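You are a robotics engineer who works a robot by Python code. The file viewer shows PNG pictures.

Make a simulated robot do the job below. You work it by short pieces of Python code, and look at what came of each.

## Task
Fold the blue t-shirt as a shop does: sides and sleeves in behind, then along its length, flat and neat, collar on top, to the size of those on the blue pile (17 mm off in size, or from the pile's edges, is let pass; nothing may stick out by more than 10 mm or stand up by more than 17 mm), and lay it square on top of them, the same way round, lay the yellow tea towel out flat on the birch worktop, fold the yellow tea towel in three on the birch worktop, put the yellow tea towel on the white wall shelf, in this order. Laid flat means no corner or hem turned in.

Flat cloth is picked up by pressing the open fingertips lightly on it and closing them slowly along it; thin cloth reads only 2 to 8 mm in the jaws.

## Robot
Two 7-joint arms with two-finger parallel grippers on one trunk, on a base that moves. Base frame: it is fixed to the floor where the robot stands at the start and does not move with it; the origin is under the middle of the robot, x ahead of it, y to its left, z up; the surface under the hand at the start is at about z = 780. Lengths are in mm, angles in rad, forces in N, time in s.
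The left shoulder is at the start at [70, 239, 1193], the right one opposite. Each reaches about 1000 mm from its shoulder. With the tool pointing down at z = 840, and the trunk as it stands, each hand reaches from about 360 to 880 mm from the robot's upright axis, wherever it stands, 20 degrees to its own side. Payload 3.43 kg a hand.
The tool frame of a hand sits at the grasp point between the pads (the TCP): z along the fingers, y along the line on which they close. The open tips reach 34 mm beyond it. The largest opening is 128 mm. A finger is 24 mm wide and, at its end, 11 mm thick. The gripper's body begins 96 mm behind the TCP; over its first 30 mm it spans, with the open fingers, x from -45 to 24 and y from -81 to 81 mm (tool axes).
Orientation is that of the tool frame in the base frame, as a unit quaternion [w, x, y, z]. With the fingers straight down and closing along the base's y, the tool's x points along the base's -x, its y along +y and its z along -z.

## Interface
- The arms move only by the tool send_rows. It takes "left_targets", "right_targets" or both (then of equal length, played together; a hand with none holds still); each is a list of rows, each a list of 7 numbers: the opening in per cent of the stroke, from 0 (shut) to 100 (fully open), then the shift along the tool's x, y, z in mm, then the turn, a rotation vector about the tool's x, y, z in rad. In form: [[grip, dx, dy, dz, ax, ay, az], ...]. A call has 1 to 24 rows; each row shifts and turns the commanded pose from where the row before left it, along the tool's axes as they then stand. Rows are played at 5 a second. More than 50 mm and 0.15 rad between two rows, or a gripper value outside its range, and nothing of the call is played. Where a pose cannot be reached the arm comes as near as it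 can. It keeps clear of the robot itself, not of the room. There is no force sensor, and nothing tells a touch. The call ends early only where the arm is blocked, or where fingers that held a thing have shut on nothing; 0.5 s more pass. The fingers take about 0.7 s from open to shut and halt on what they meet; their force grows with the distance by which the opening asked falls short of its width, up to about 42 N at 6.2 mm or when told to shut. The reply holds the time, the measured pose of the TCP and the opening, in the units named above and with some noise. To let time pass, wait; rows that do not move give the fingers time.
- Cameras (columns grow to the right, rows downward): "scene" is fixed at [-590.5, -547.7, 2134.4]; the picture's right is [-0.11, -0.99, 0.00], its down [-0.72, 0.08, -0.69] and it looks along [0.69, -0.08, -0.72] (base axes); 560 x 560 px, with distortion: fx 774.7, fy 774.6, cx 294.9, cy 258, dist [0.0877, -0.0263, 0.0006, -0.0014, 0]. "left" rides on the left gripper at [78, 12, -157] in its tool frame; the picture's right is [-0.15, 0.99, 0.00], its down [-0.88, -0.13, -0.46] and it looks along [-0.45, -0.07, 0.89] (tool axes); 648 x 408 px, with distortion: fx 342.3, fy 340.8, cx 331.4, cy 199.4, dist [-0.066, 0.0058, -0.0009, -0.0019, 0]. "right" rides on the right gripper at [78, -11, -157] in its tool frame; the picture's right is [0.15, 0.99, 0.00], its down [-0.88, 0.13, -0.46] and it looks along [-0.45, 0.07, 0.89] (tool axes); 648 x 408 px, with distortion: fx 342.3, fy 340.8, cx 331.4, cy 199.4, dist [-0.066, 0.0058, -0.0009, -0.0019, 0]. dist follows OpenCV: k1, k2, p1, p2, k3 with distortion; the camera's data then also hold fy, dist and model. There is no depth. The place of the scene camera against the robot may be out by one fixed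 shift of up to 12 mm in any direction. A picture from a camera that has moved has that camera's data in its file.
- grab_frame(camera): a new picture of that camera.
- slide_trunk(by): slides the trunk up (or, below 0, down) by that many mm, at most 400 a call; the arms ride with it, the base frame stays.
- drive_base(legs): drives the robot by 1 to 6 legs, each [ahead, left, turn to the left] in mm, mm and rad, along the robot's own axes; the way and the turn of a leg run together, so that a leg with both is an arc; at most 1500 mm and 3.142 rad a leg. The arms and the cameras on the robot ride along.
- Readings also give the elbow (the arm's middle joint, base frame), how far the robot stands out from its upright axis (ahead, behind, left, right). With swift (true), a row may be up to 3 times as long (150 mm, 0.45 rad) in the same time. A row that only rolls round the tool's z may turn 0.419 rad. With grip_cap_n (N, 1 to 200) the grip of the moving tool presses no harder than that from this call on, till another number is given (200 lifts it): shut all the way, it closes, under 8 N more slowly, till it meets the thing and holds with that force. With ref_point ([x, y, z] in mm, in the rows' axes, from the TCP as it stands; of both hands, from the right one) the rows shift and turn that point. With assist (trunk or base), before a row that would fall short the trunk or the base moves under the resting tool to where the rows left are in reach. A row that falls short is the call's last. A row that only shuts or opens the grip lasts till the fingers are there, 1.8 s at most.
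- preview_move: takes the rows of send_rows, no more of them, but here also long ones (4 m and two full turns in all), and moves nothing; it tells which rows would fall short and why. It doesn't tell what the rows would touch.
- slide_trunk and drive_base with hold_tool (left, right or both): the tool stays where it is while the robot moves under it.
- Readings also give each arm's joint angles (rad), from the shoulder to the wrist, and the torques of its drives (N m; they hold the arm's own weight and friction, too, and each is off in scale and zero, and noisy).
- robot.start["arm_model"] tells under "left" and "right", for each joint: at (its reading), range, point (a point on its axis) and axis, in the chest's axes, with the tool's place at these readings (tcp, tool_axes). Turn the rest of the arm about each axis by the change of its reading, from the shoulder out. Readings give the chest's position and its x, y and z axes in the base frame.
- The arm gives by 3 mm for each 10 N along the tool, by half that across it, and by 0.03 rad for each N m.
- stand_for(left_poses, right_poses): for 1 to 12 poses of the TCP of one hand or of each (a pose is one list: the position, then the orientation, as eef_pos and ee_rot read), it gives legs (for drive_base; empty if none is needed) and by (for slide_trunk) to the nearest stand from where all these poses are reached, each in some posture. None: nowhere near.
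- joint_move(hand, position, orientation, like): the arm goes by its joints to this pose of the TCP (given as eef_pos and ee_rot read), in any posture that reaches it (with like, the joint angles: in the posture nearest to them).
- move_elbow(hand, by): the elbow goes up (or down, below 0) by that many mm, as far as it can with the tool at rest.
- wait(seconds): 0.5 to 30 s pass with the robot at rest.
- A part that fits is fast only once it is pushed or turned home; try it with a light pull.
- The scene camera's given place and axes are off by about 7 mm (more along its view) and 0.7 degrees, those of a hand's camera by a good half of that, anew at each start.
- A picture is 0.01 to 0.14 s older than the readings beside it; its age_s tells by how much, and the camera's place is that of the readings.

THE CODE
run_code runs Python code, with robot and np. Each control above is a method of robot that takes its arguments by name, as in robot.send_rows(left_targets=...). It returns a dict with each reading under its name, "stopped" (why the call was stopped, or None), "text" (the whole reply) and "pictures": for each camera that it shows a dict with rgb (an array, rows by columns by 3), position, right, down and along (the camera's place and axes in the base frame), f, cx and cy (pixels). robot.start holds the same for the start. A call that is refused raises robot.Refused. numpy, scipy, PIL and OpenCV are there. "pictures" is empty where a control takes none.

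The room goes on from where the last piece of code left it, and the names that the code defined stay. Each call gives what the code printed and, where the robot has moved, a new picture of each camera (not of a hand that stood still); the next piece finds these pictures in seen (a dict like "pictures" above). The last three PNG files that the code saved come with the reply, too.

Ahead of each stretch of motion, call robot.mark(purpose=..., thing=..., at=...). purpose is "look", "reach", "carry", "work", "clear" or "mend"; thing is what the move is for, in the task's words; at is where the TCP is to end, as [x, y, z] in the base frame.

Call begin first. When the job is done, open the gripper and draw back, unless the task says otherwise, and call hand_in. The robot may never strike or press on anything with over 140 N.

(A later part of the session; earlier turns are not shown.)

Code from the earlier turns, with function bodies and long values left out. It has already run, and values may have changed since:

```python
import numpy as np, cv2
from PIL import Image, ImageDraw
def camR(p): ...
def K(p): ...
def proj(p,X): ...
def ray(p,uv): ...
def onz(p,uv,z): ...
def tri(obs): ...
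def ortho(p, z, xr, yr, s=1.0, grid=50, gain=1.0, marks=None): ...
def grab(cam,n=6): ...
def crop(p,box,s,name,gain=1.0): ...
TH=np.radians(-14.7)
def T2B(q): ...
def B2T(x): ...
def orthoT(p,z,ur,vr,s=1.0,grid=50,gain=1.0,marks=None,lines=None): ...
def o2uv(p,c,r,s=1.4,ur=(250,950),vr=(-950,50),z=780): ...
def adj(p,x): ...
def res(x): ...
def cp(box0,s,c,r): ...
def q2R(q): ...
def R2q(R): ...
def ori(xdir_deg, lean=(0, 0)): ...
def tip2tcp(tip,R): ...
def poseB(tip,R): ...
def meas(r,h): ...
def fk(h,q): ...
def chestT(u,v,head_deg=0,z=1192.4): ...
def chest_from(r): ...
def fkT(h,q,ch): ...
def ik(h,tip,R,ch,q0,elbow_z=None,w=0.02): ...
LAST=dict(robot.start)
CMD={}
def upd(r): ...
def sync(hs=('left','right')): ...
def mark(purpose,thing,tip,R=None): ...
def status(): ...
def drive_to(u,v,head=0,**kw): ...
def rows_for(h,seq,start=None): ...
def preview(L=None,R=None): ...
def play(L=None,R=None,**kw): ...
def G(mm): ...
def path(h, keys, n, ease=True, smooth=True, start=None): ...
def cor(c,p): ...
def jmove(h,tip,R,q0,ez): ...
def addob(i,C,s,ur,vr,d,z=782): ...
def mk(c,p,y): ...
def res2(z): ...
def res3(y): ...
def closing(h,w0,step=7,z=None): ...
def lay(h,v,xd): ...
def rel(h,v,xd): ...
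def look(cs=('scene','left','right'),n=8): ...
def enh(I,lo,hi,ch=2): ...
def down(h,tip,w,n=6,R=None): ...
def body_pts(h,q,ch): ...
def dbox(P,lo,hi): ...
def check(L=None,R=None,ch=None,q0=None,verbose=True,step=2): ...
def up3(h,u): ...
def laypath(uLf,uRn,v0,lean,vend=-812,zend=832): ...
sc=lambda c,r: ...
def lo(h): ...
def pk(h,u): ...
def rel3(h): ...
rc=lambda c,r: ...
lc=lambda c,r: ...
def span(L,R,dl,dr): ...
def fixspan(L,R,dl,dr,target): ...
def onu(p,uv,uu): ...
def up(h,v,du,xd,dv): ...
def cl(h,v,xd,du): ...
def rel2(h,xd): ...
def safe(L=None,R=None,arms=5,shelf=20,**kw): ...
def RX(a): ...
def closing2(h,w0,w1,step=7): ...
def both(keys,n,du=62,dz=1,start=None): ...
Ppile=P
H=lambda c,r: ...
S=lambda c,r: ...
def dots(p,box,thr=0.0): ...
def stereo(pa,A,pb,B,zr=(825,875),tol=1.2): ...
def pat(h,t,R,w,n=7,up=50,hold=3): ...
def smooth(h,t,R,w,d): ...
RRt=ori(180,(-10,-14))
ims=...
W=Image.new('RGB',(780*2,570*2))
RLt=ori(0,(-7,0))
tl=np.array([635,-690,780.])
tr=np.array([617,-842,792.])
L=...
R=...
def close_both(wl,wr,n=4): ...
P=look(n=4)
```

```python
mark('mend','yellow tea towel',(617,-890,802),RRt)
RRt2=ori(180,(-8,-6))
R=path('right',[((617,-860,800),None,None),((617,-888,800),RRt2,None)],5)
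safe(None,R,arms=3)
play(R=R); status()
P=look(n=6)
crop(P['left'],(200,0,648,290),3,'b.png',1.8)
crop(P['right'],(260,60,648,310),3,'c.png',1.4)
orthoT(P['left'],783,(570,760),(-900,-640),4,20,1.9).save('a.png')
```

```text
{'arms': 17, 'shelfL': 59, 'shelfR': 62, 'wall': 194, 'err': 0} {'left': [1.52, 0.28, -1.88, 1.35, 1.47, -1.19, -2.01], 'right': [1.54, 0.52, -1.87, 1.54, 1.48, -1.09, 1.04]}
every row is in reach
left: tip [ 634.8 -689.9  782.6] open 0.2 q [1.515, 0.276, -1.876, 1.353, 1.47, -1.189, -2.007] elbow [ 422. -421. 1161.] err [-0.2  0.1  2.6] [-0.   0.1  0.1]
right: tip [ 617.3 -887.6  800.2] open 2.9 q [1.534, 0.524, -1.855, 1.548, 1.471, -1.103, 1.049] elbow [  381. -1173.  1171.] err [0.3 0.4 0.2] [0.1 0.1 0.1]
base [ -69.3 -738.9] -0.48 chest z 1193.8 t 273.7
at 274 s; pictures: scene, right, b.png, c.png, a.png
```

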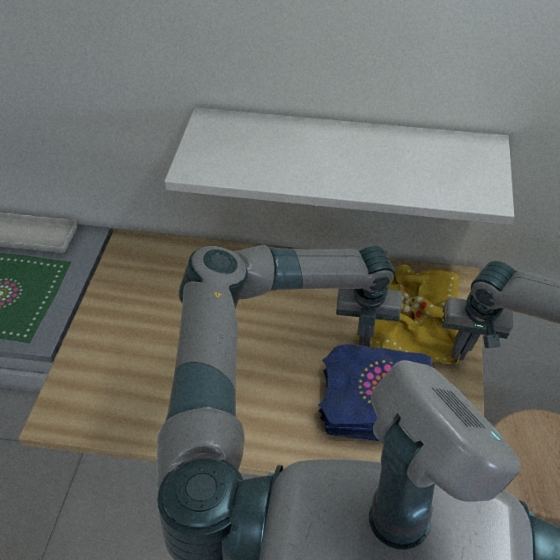

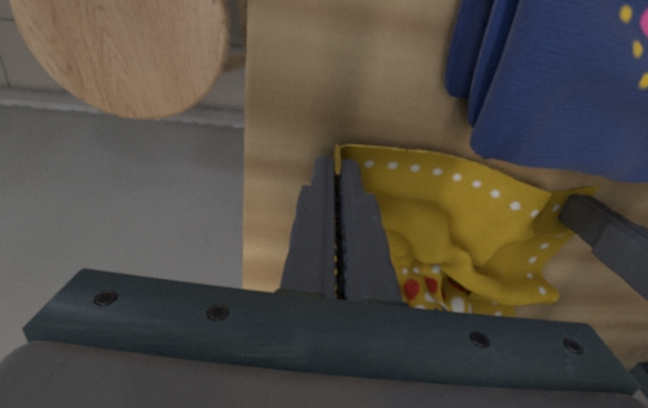

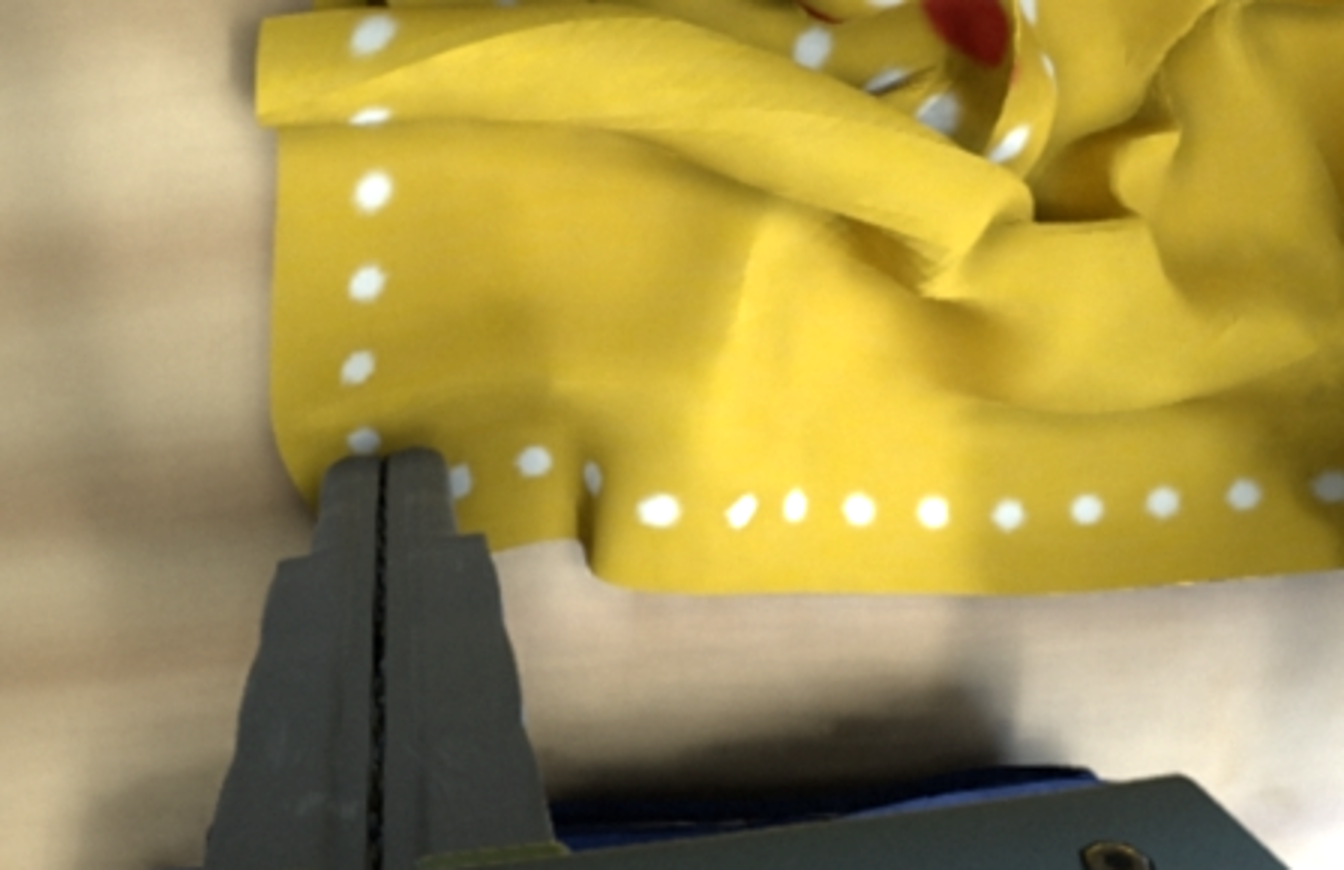

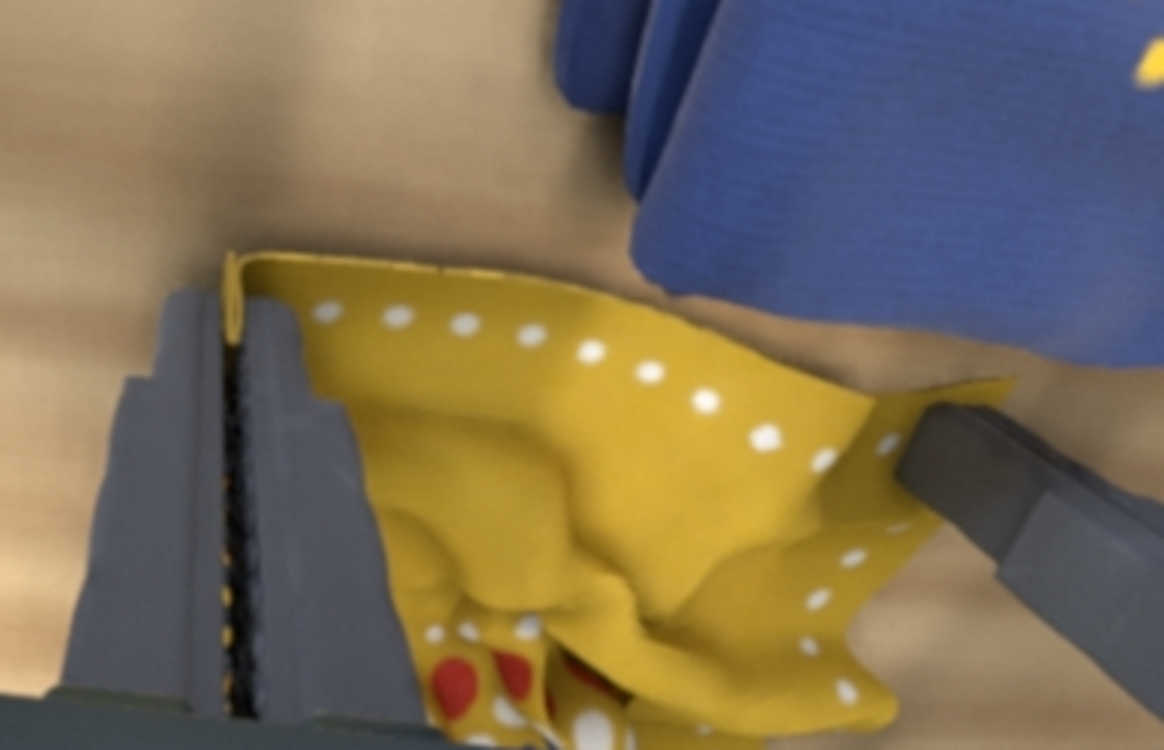

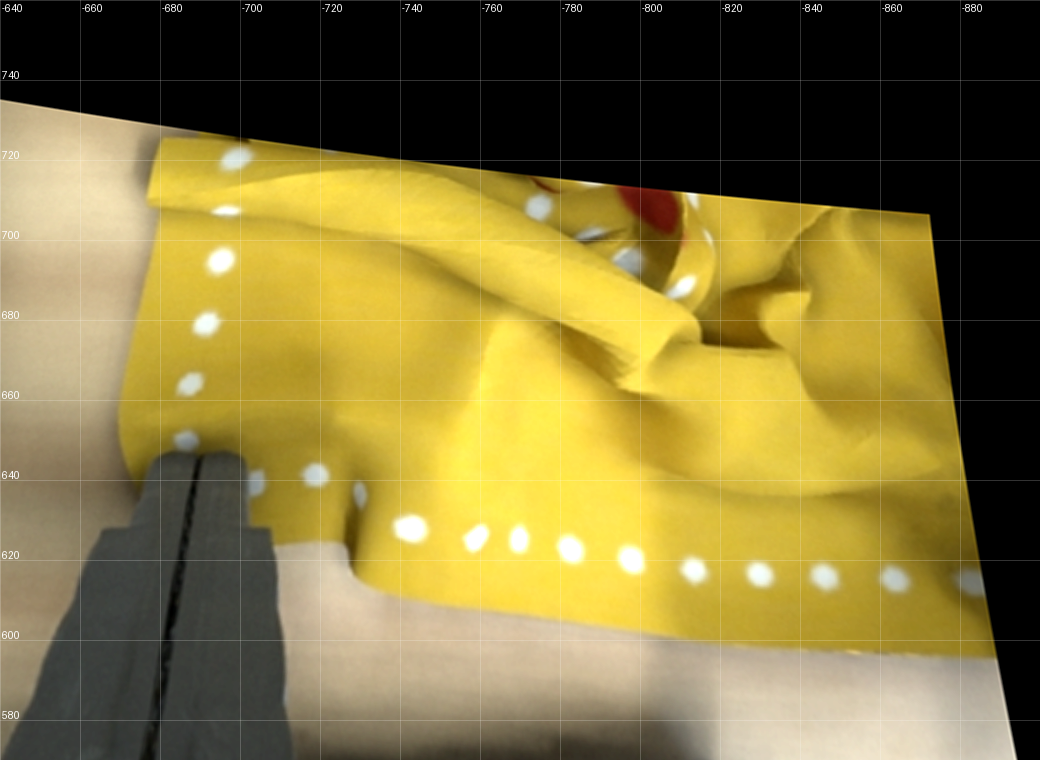

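```python
RLt=ori(0,(-2,0)); tl=np.array([642,-706,779.])
R=[(np.array([617,-893,800.]),RRt2,0),(np.array([617,-897,800.]),RRt2,0)]
R+= [R[-1]]*6
L=[(np.array([635,-690,790.]),ori(0,(-6,0)),0),(np.array([637,-694,806.]),ori(0,(-4,0)),G(20)),(np.array([640,-701,812.]),ori(0,(-3,0)),G(42)),(np.array([642,-706,806.]),RLt,G(52)),(tl+[0,0,15],RLt,G(52)),(tl+[0,0,6],RLt,G(52)),(tl,RLt,G(52)),(tl+[0,0,.06],RLt,G(52))]
safe(L,R,arms=3,shelf=12)
mark('mend','yellow tea towel',tl,RLt)
play(L,R); status()
P=look(n=4)
crop(P['left'],(200,0,648,290),3,'b.png',1.8)
crop(P['right'],(260,60,648,310),3,'c.png',1.4)
```

```text
{'arms': 27, 'shelfL': 20, 'shelfR': 62, 'wall': 166, 'err': 0} {'left': [1.48, 0.19, -1.84, 1.16, 1.57, -1.25, -2.15], 'right': [1.53, 0.54, -1.86, 1.54, 1.47, -1.1, 1.03]}
every row is in reach
left: tip [ 641.5 -705.2  781.7] open 52.0 q [1.482, 0.204, -1.833, 1.185, 1.56, -1.262, -2.131] elbow [ 426. -452. 1151.] err [-0.5  0.8  2.7] [ 0.2  0.1 -0. ]
right: tip [ 616.7 -896.6  800.6] open 2.9 q [1.538, 0.538, -1.868, 1.553, 1.475, -1.091, 1.038] elbow [  377. -1179.  1175.] err [-0.3  0.4  0.6] [0.2 0.2 0.1]
base [ -69.2 -738.8] -0.48 chest z 1197.0 t 275.6
at 276 s; pictures: scene, right, left, b.png, c.png
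```

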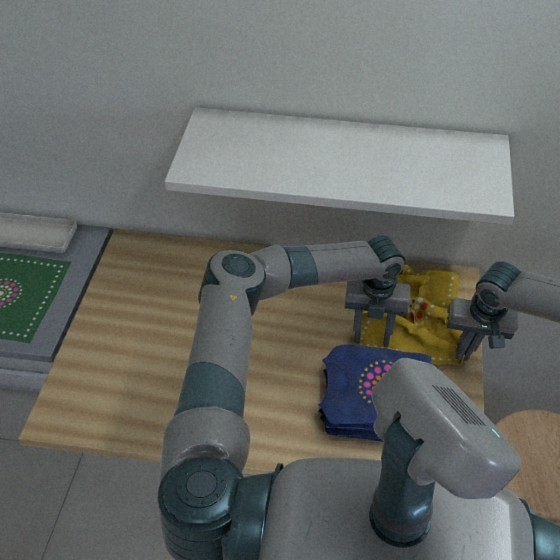

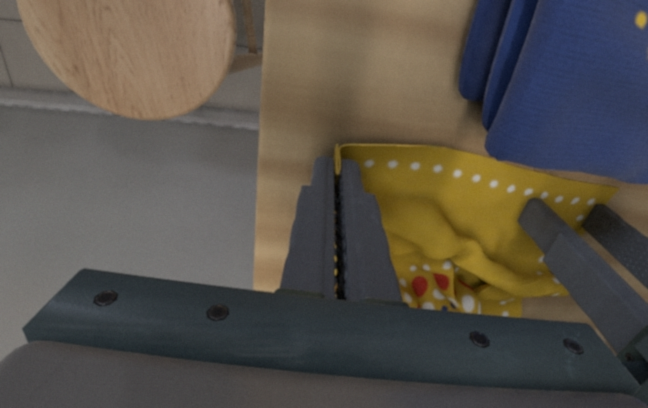

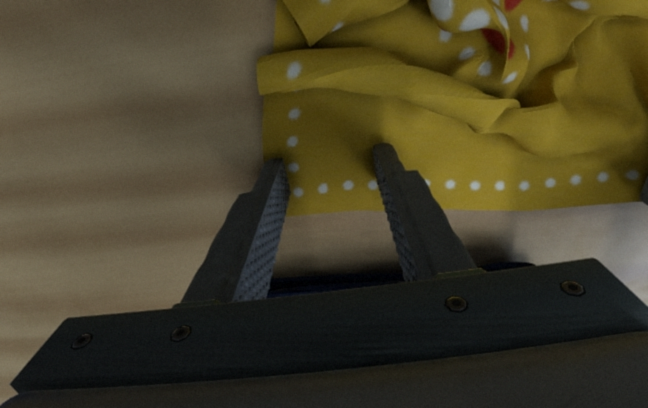

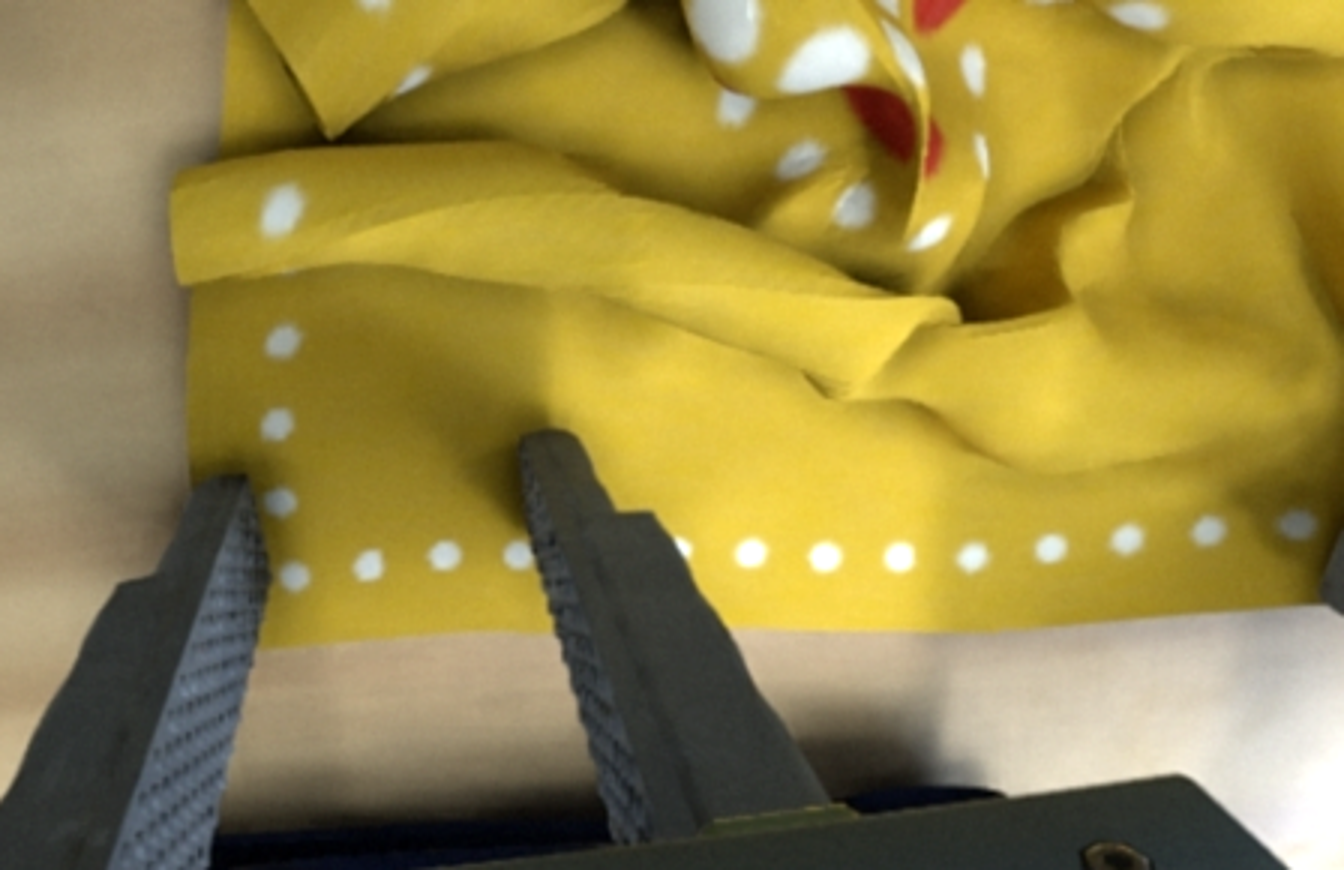

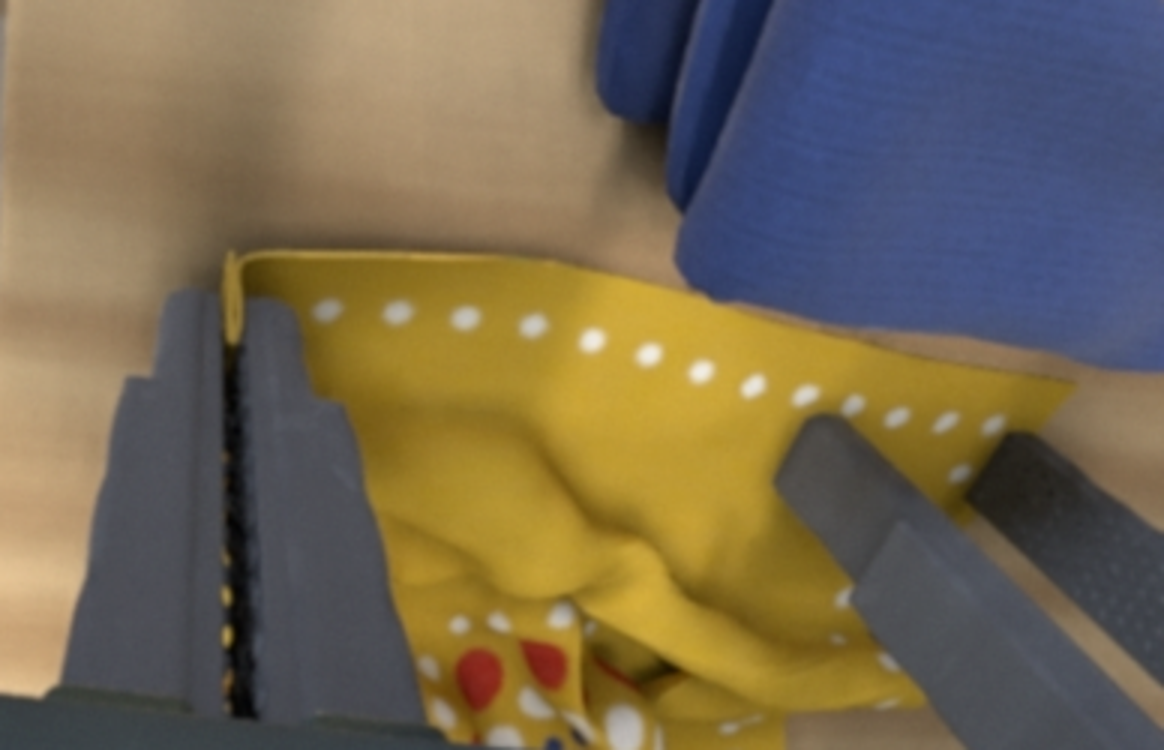

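```python
ws=[46,40,34,28,22,16,10,0,0]
L=[(tl+[0,0,.06*(i%2)],RLt,G(w)) for i,w in enumerate(ws)]
R=[(np.array([617,-897+d,800.]),RRt2,0) for d in (8,13,17,21,25,28,31,33,33)]
try: play(L,R)
except RuntimeError: play([(tl,RLt,0)]*2,[R[-1]]*2)
status()
P=look(n=4)
crop(P['left'],(200,0,648,290),3,'b.png',1.8)
crop(P['right'],(260,60,648,310),3,'c.png',1.4)
```

```text
left: tip [ 642.1 -705.4  781.6] open 2.6 q [1.48, 0.202, -1.831, 1.18, 1.559, -1.262, -2.136] elbow [ 426. -453. 1151.] err [0.1 0.6 2.6] [ 0.3  0.1 -0.1]
right: tip [ 616.7 -863.8  800.3] open 2.9 q [1.529, 0.476, -1.855, 1.534, 1.464, -1.105, 1.084] elbow [  389. -1155.  1171.] err [-0.3  0.2  0.3] [0.1 0.2 0.2]
base [ -69.3 -738.9] -0.48 chest z 1197.0 t 277.6
at 278 s; pictures: scene, right, left, b.png, c.png
```

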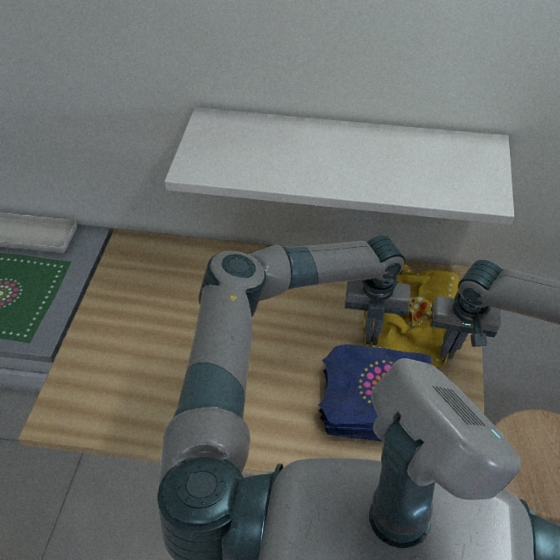

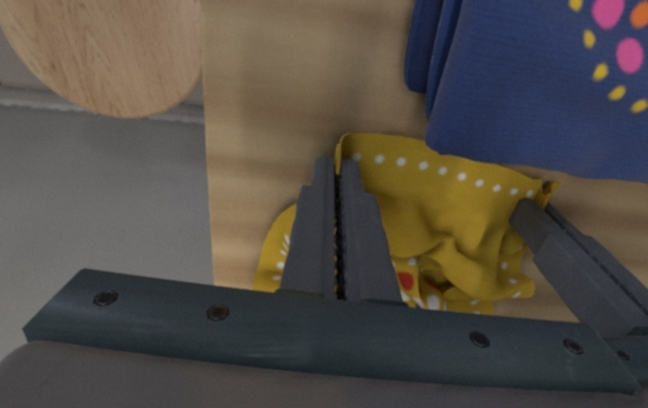

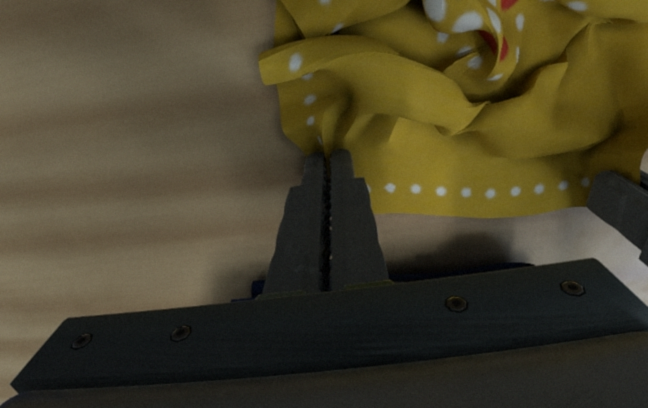

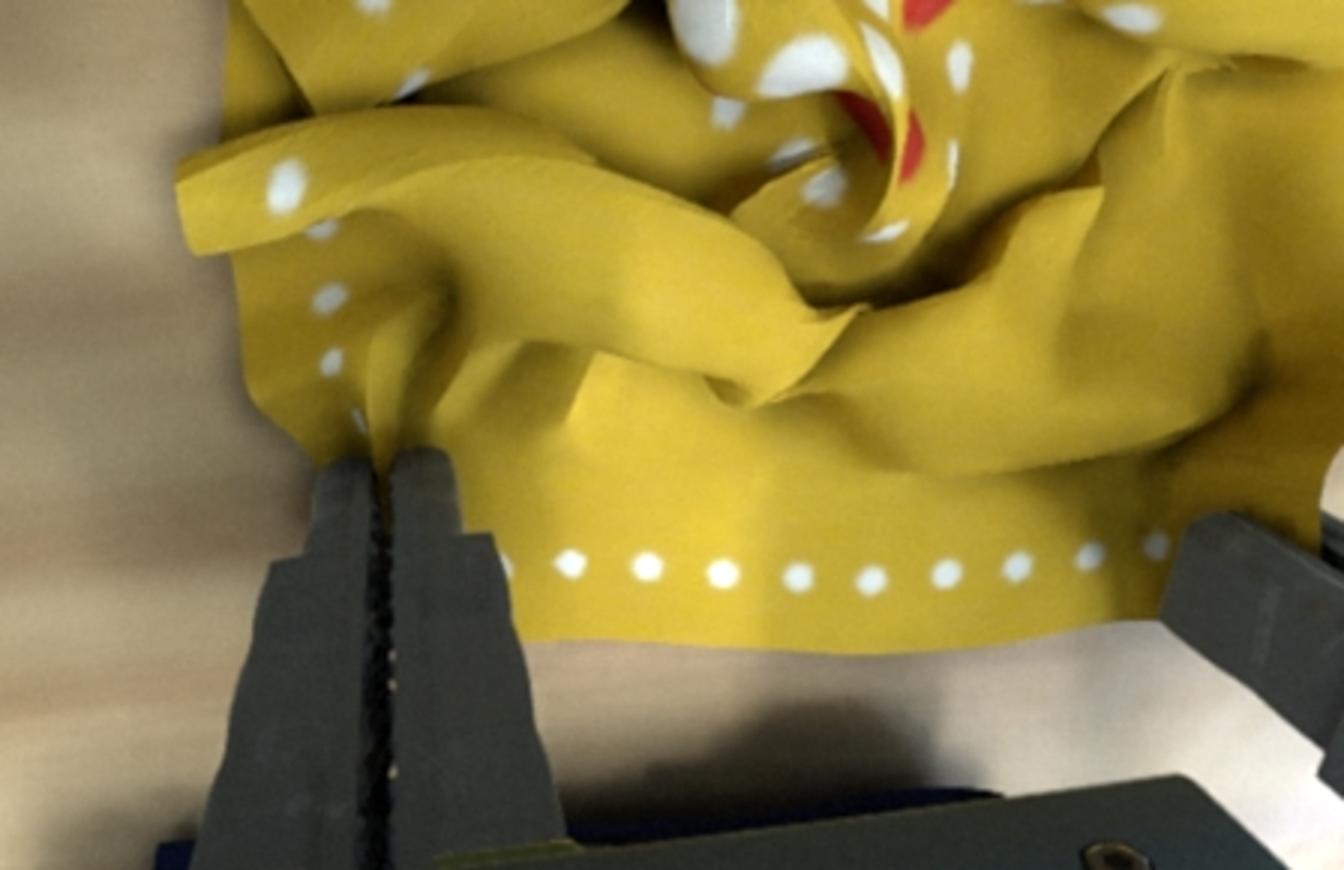

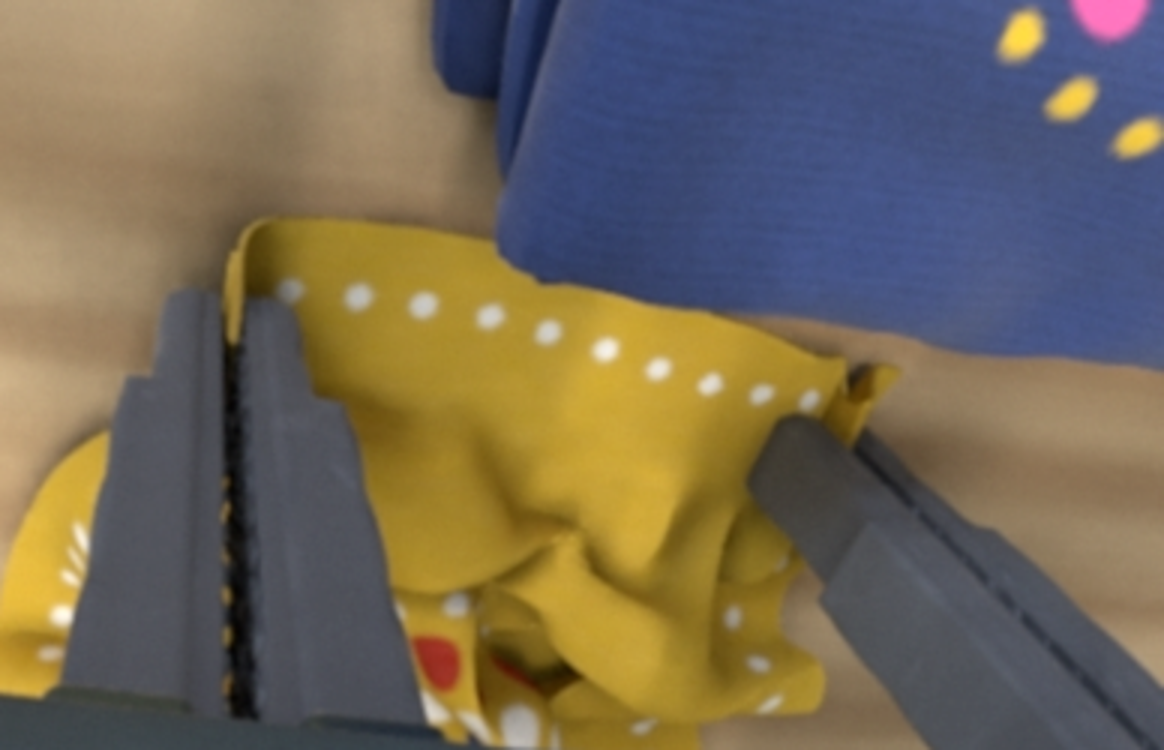

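```python
def TW(u,v,z,lean,sep=166,dl=(0,0),spl=6,g=None):
    return ((u+dl[0],v+sep/2,z+dl[1]),RX(-spl)@ori(0,(lean,0)),g),((u,v-sep/2,z),RX(spl)@ori(180,(lean,0)),g)
def tw(keys,n,start=None):
    ks=[TW(*k[:4],**(k[4] if len(k)>4 else {})) for k in keys]
    return path('left',[k[0] for k in ks],n,start=start[0] if start else None),path('right',[k[1] for k in ks],n,start=start[1] if start else None)
L,R=tw([(628,-780,835,-14,dict(sep=162,dl=(14,-12),spl=4)),(645,-760,900,-27,dict(sep=164,dl=(6,-12))),(655,-739,965,-38,dict(sep=164,dl=(4,-12)))],11)
safe(L,R,arms=3,shelf=15,step=1)
mark('carry','yellow tea towel',(565,-117,953),L[-1][1])
play(L,R); status()
P=look(n=4)
crop(P['left'],(0,0,648,408),2,'b.png',1.8)
crop(P['right'],(0,0,648,408),2,'c.png',1.4)
```

```text
{'arms': -6, 'shelfL': 21, 'shelfR': 57, 'wall': 172, 'err': 0} {'left': [1.69, 0.52, -1.82, 1.88, 0.93, -1.19, -1.54], 'right': [1.71, 0.49, -1.82, 1.88, 0.96, -1.19, 1.6]}
Traceback (most recent call last):
  File "code97", line 7, in <module>
    safe(L,R,arms=3,shelf=15,step=1)
    ~~~~^^^^^^^^^^^^^^^^^^^^^^^^^^^^
AssertionError: clearance
at 278 s; pictures: none, as the robot has not moved
```

```python
L,R=tw([(628,-783,835,-14,dict(sep=163,dl=(14,-12),spl=7)),(645,-760,900,-27,dict(sep=164,dl=(6,-12),spl=7)),(655,-739,965,-38,dict(sep=164,dl=(4,-12),spl=7))],11)
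check(L[2:],R[2:],step=1)
safe(L,R,arms=-8,shelf=15,step=1)
mark('carry','yellow tea towel',(565,-117,953),L[-1][1])
play(L,R); status()
P=look(n=4)
crop(P['left'],(0,0,648,408),2,'b.png',1.8)
crop(P['right'],(0,0,648,408),2,'c.png',1.4)
```

```text
{'arms': 12, 'shelfL': 21, 'shelfR': 60, 'wall': 195, 'err': 0} {'left': [1.68, 0.53, -1.81, 1.89, 0.92, -1.18, -1.54], 'right': [1.7, 0.5, -1.8, 1.88, 0.95, -1.18, 1.6]}
{'arms': -2, 'shelfL': 21, 'shelfR': 58, 'wall': 172, 'err': 0} {'left': [1.68, 0.53, -1.81, 1.89, 0.93, -1.18, -1.54], 'right': [1.7, 0.5, -1.81, 1.88, 0.95, -1.18, 1.6]}
every row is in reach
left: tip [ 658.1 -656.   952.8] open 2.6 q [1.714, 0.536, -1.841, 1.906, 0.937, -1.168, -1.52] elbow [ 386. -315. 1241.] err [-0.9  1.  -0.2] [-0.   0.1 -0. ]
right: tip [ 655.1 -819.9  965.5] open 2.9 q [1.73, 0.494, -1.826, 1.892, 0.963, -1.176, 1.616] elbow [  383. -1162.  1249.] err [0.1 1.1 0.5] [0.  0.1 0.1]
base [ -69.3 -738.9] -0.48 chest z 1194.3 t 280.3
at 281 s; pictures: scene, right, left, b.png, c.png
```

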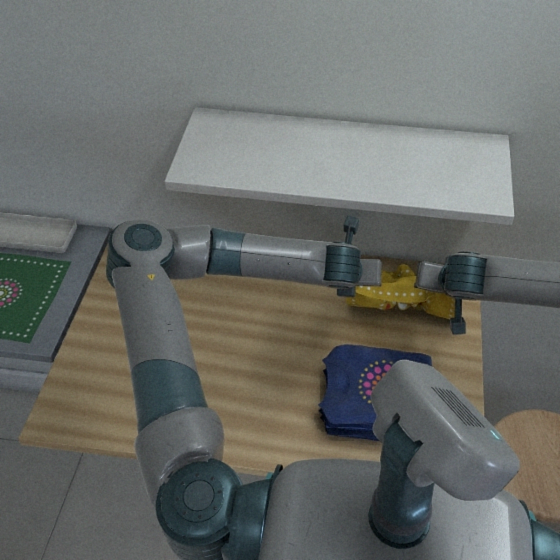

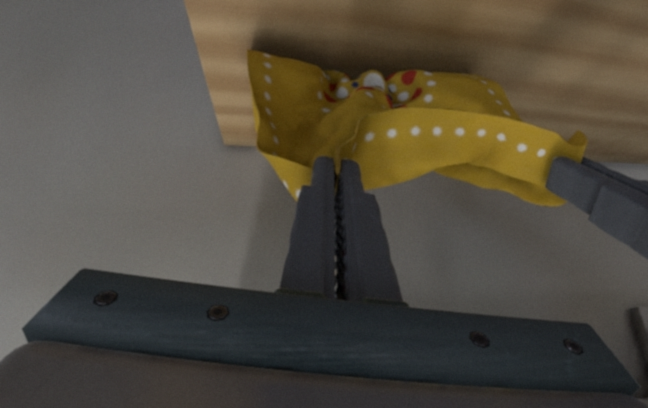

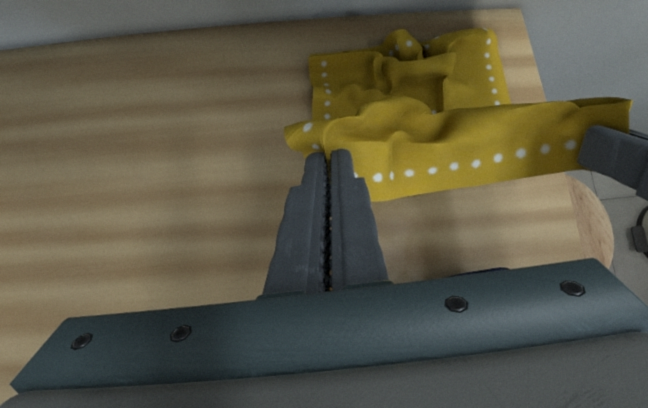

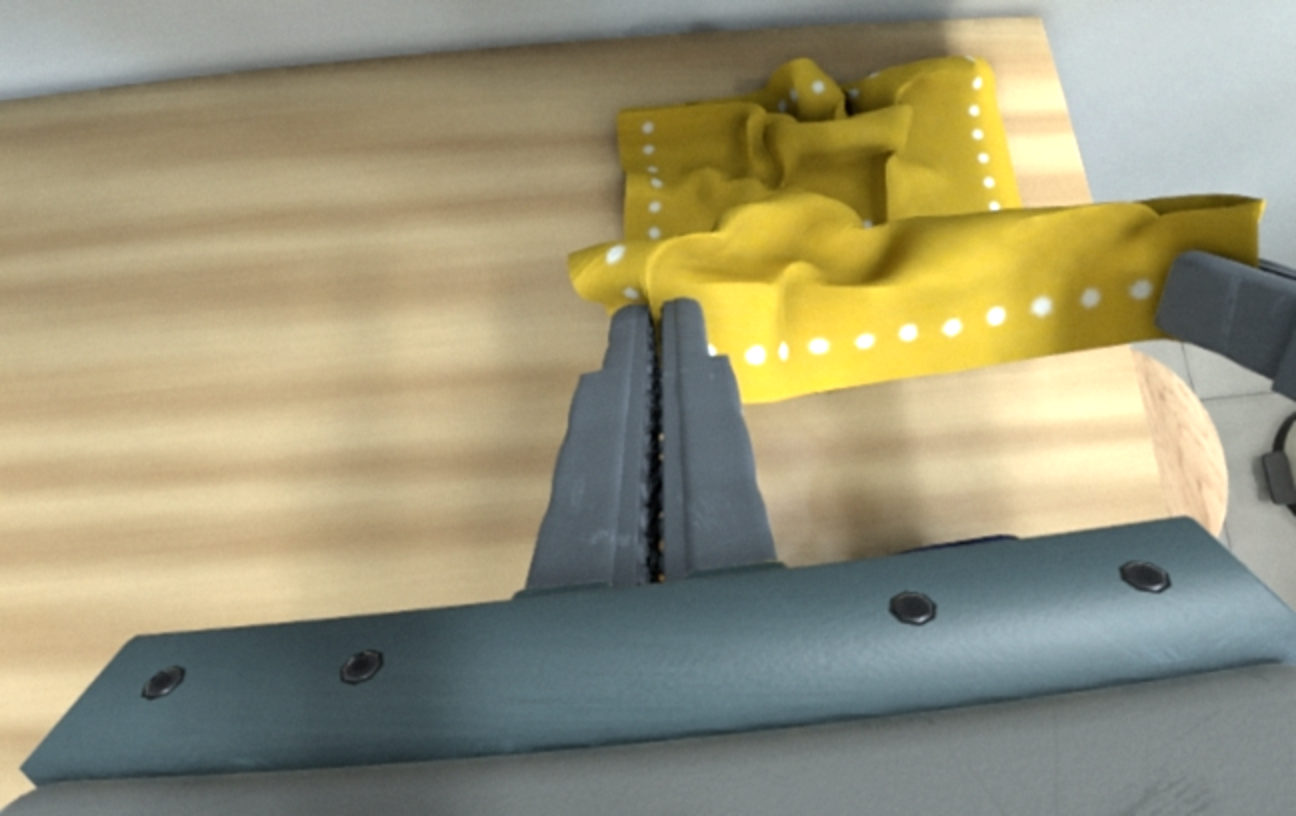

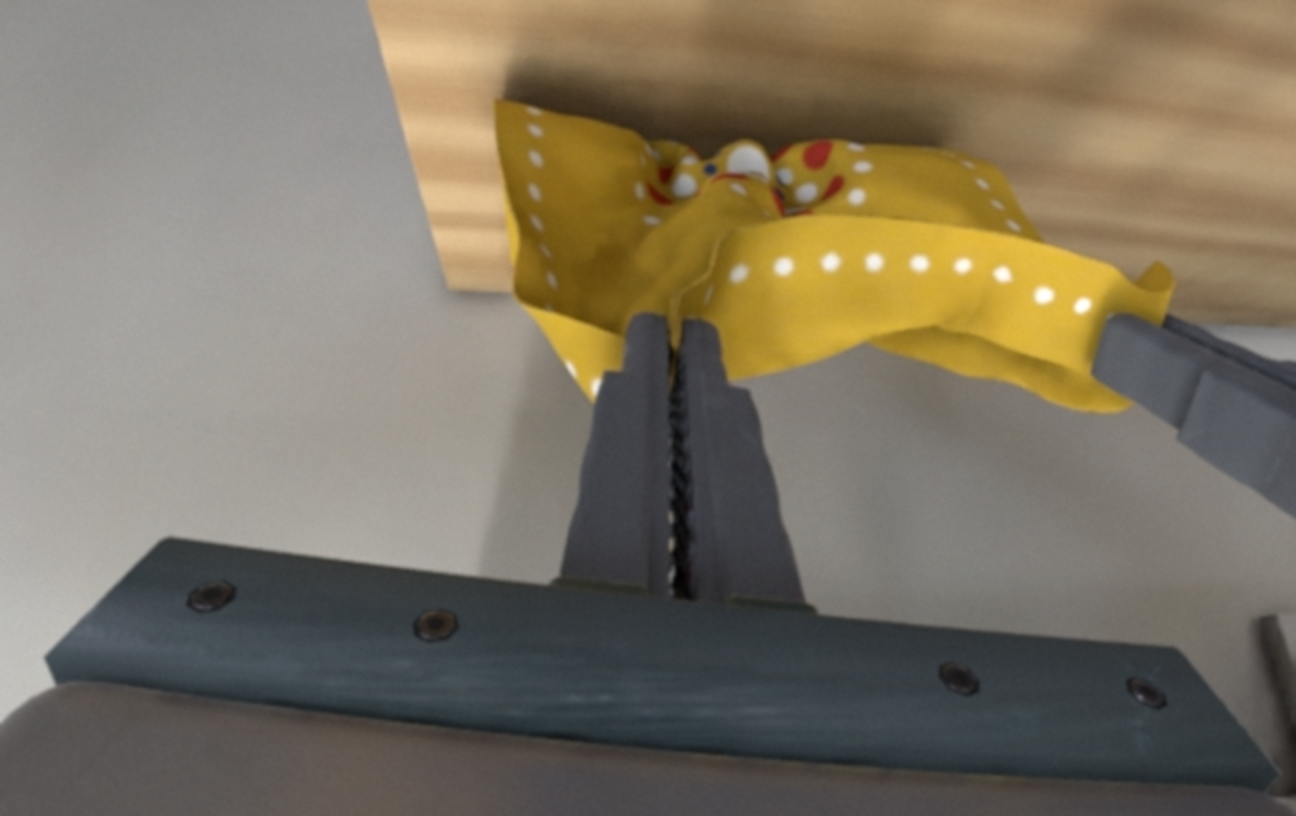

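```python
x,y,a=LAST['robot x, y, heading']; e=a-TH
def legT(du,dv): return [float(np.cos(e)*du+np.sin(e)*dv),float(-np.sin(e)*du+np.cos(e)*dv),0.0]
r=upd(robot.drive_base(legs=[legT(0,400),legT(-100,139)])); print(r['stopped']); sync(); status()
P=look(n=4)
crop(P['scene'],(20,150,460,480),3,'a.png',1.3)
crop(P['left'],(0,0,648,408),2,'b.png',1.8)
crop(P['right'],(0,0,648,408),2,'c.png',1.4)
```

```text
None
left: tip [ 555.1 -112.1  952.8] open 2.6 q [1.714, 0.536, -1.841, 1.904, 0.937, -1.168, -1.52] elbow [ 279.  225. 1241.] err [0. 0. 0.] [0. 0. 0.]
right: tip [ 553.8 -276.3  965.1] open 2.9 q [1.728, 0.496, -1.826, 1.894, 0.96, -1.176, 1.618] elbow [ 285. -621. 1248.] err [0. 0. 0.] [0. 0. 0.]
base [-171.7 -204.1] -0.08 chest z 1194.3 t 284.8
at 285 s; pictures: scene, right, left, a.png, b.png, c.png
```

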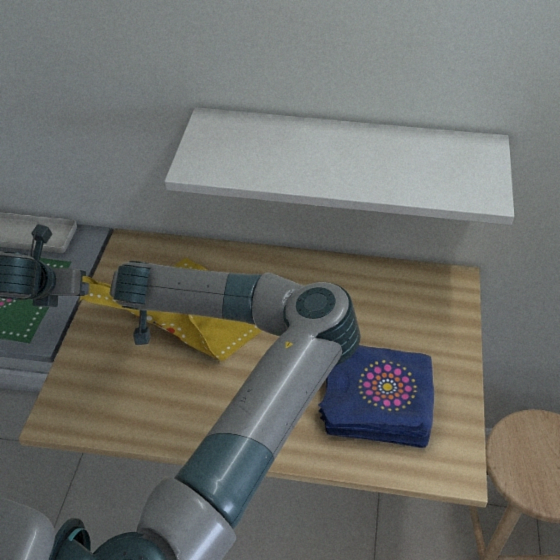

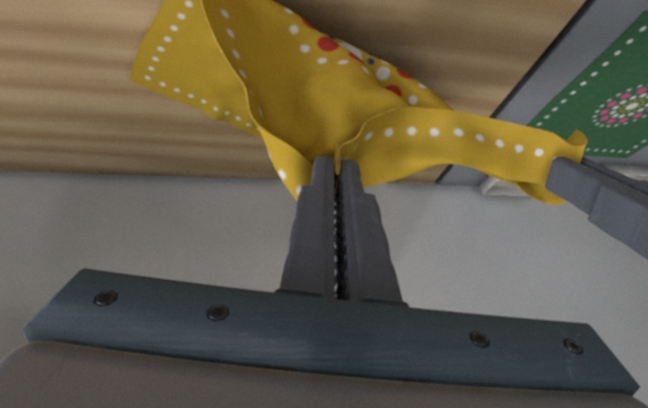

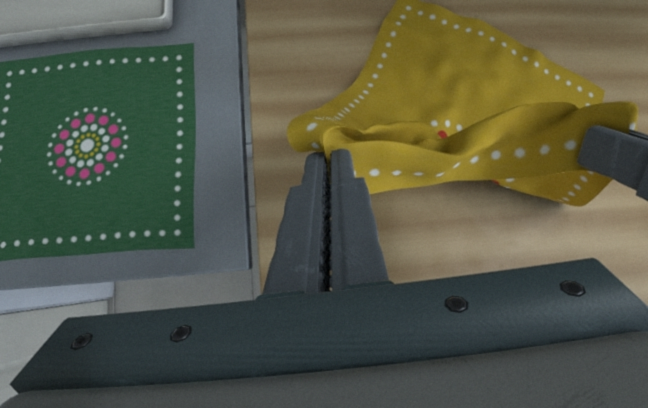

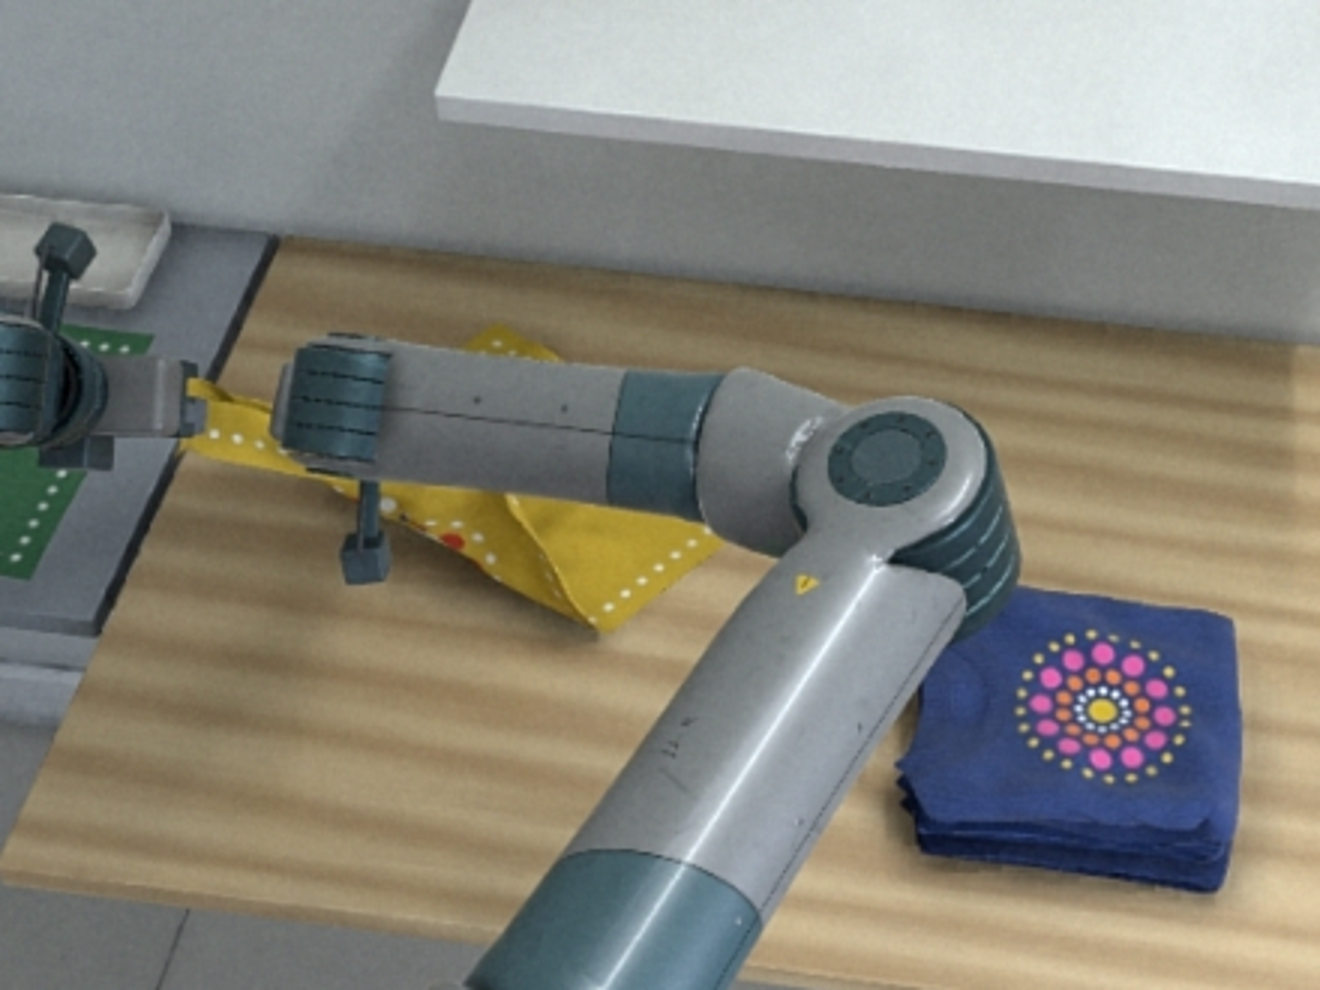

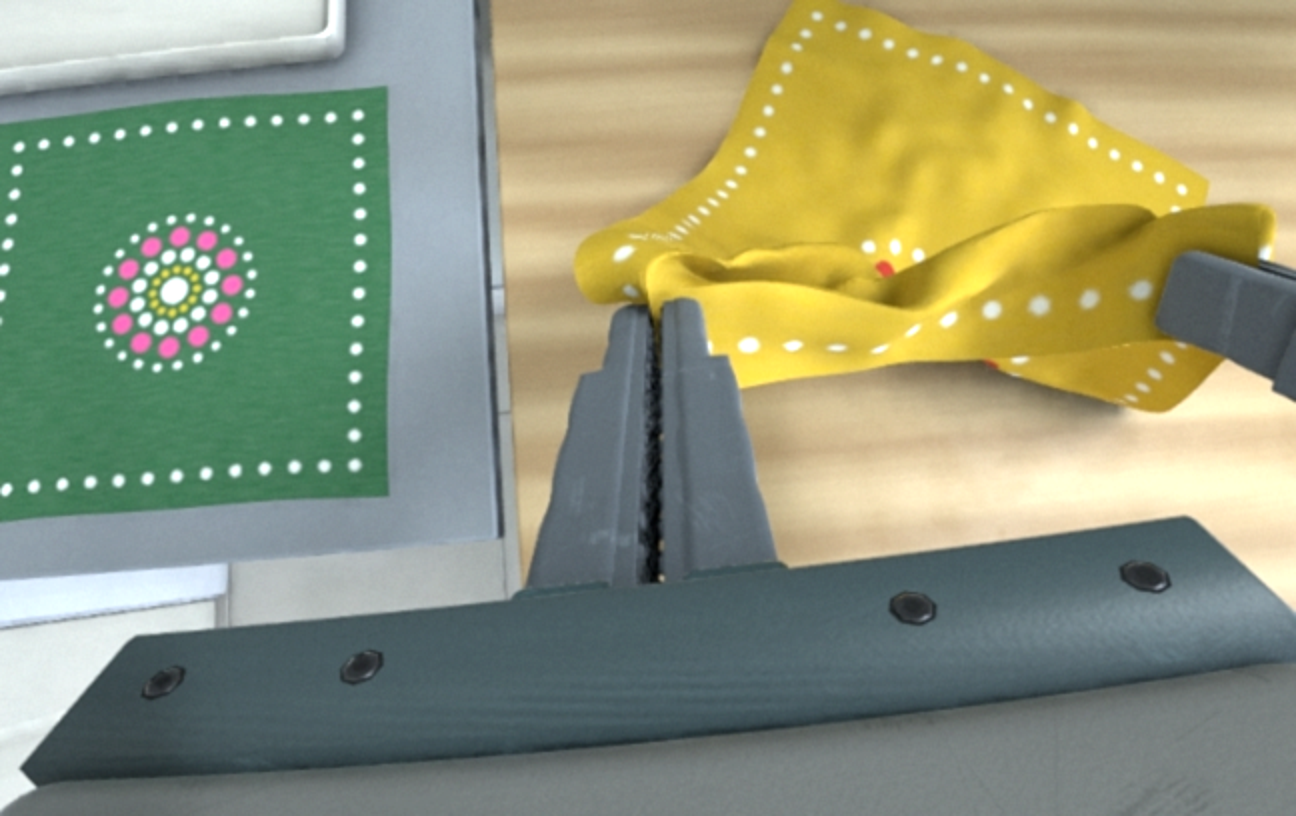

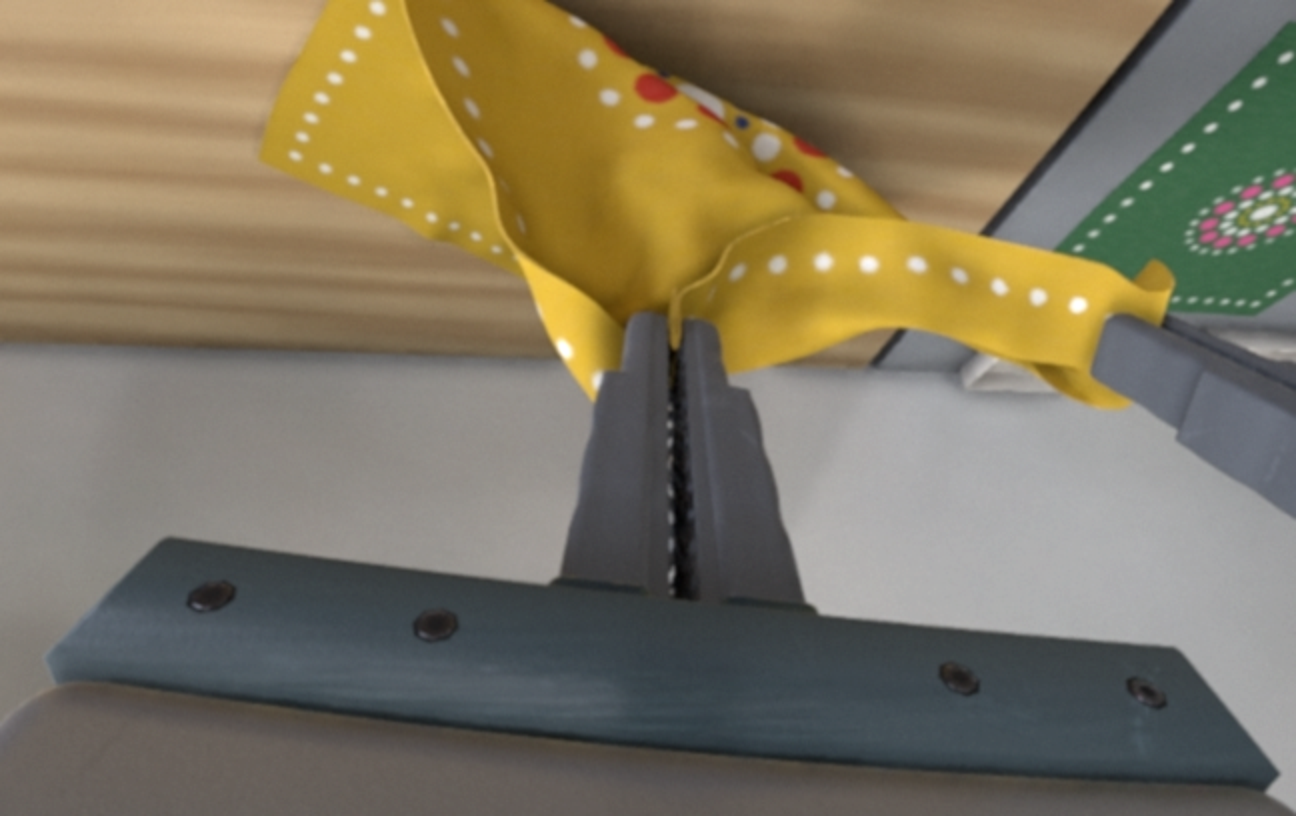

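```python
P=look(n=10)
W=Image.new('RGB',(1700,1200))
W.paste(orthoT(P['left'],782,(400,900),(-620,-200),2,50,1.8),(0,0))
W.paste(orthoT(P['scene'],782,(400,900),(-620,-200),2,50,1.4),(850,0))
W.save('a.png')
for nm,c,uv in [('FL dot','left',(817,16)),('FR dot','left',(1182,190)),('FR corner','left',(1209,184)),('FR corner','right',(260,158)),('FR dot','right',(295,156))]:
    print(nm,B2T(onz(P[c],H(*uv),782)).round(1))
crop(P['left'],(270,0,440,170),7,'b.png',1.8)
```

```text
FL dot [ 808.  -244.1  782. ]
FR dot [ 671.  -461.1  782. ]
FR corner [ 674.1 -481.8  782. ]
FR corner [ 675.2 -481.9  782. ]
FR dot [ 672.6 -462.   782. ]
at 285 s; pictures: a.png, b.png
```

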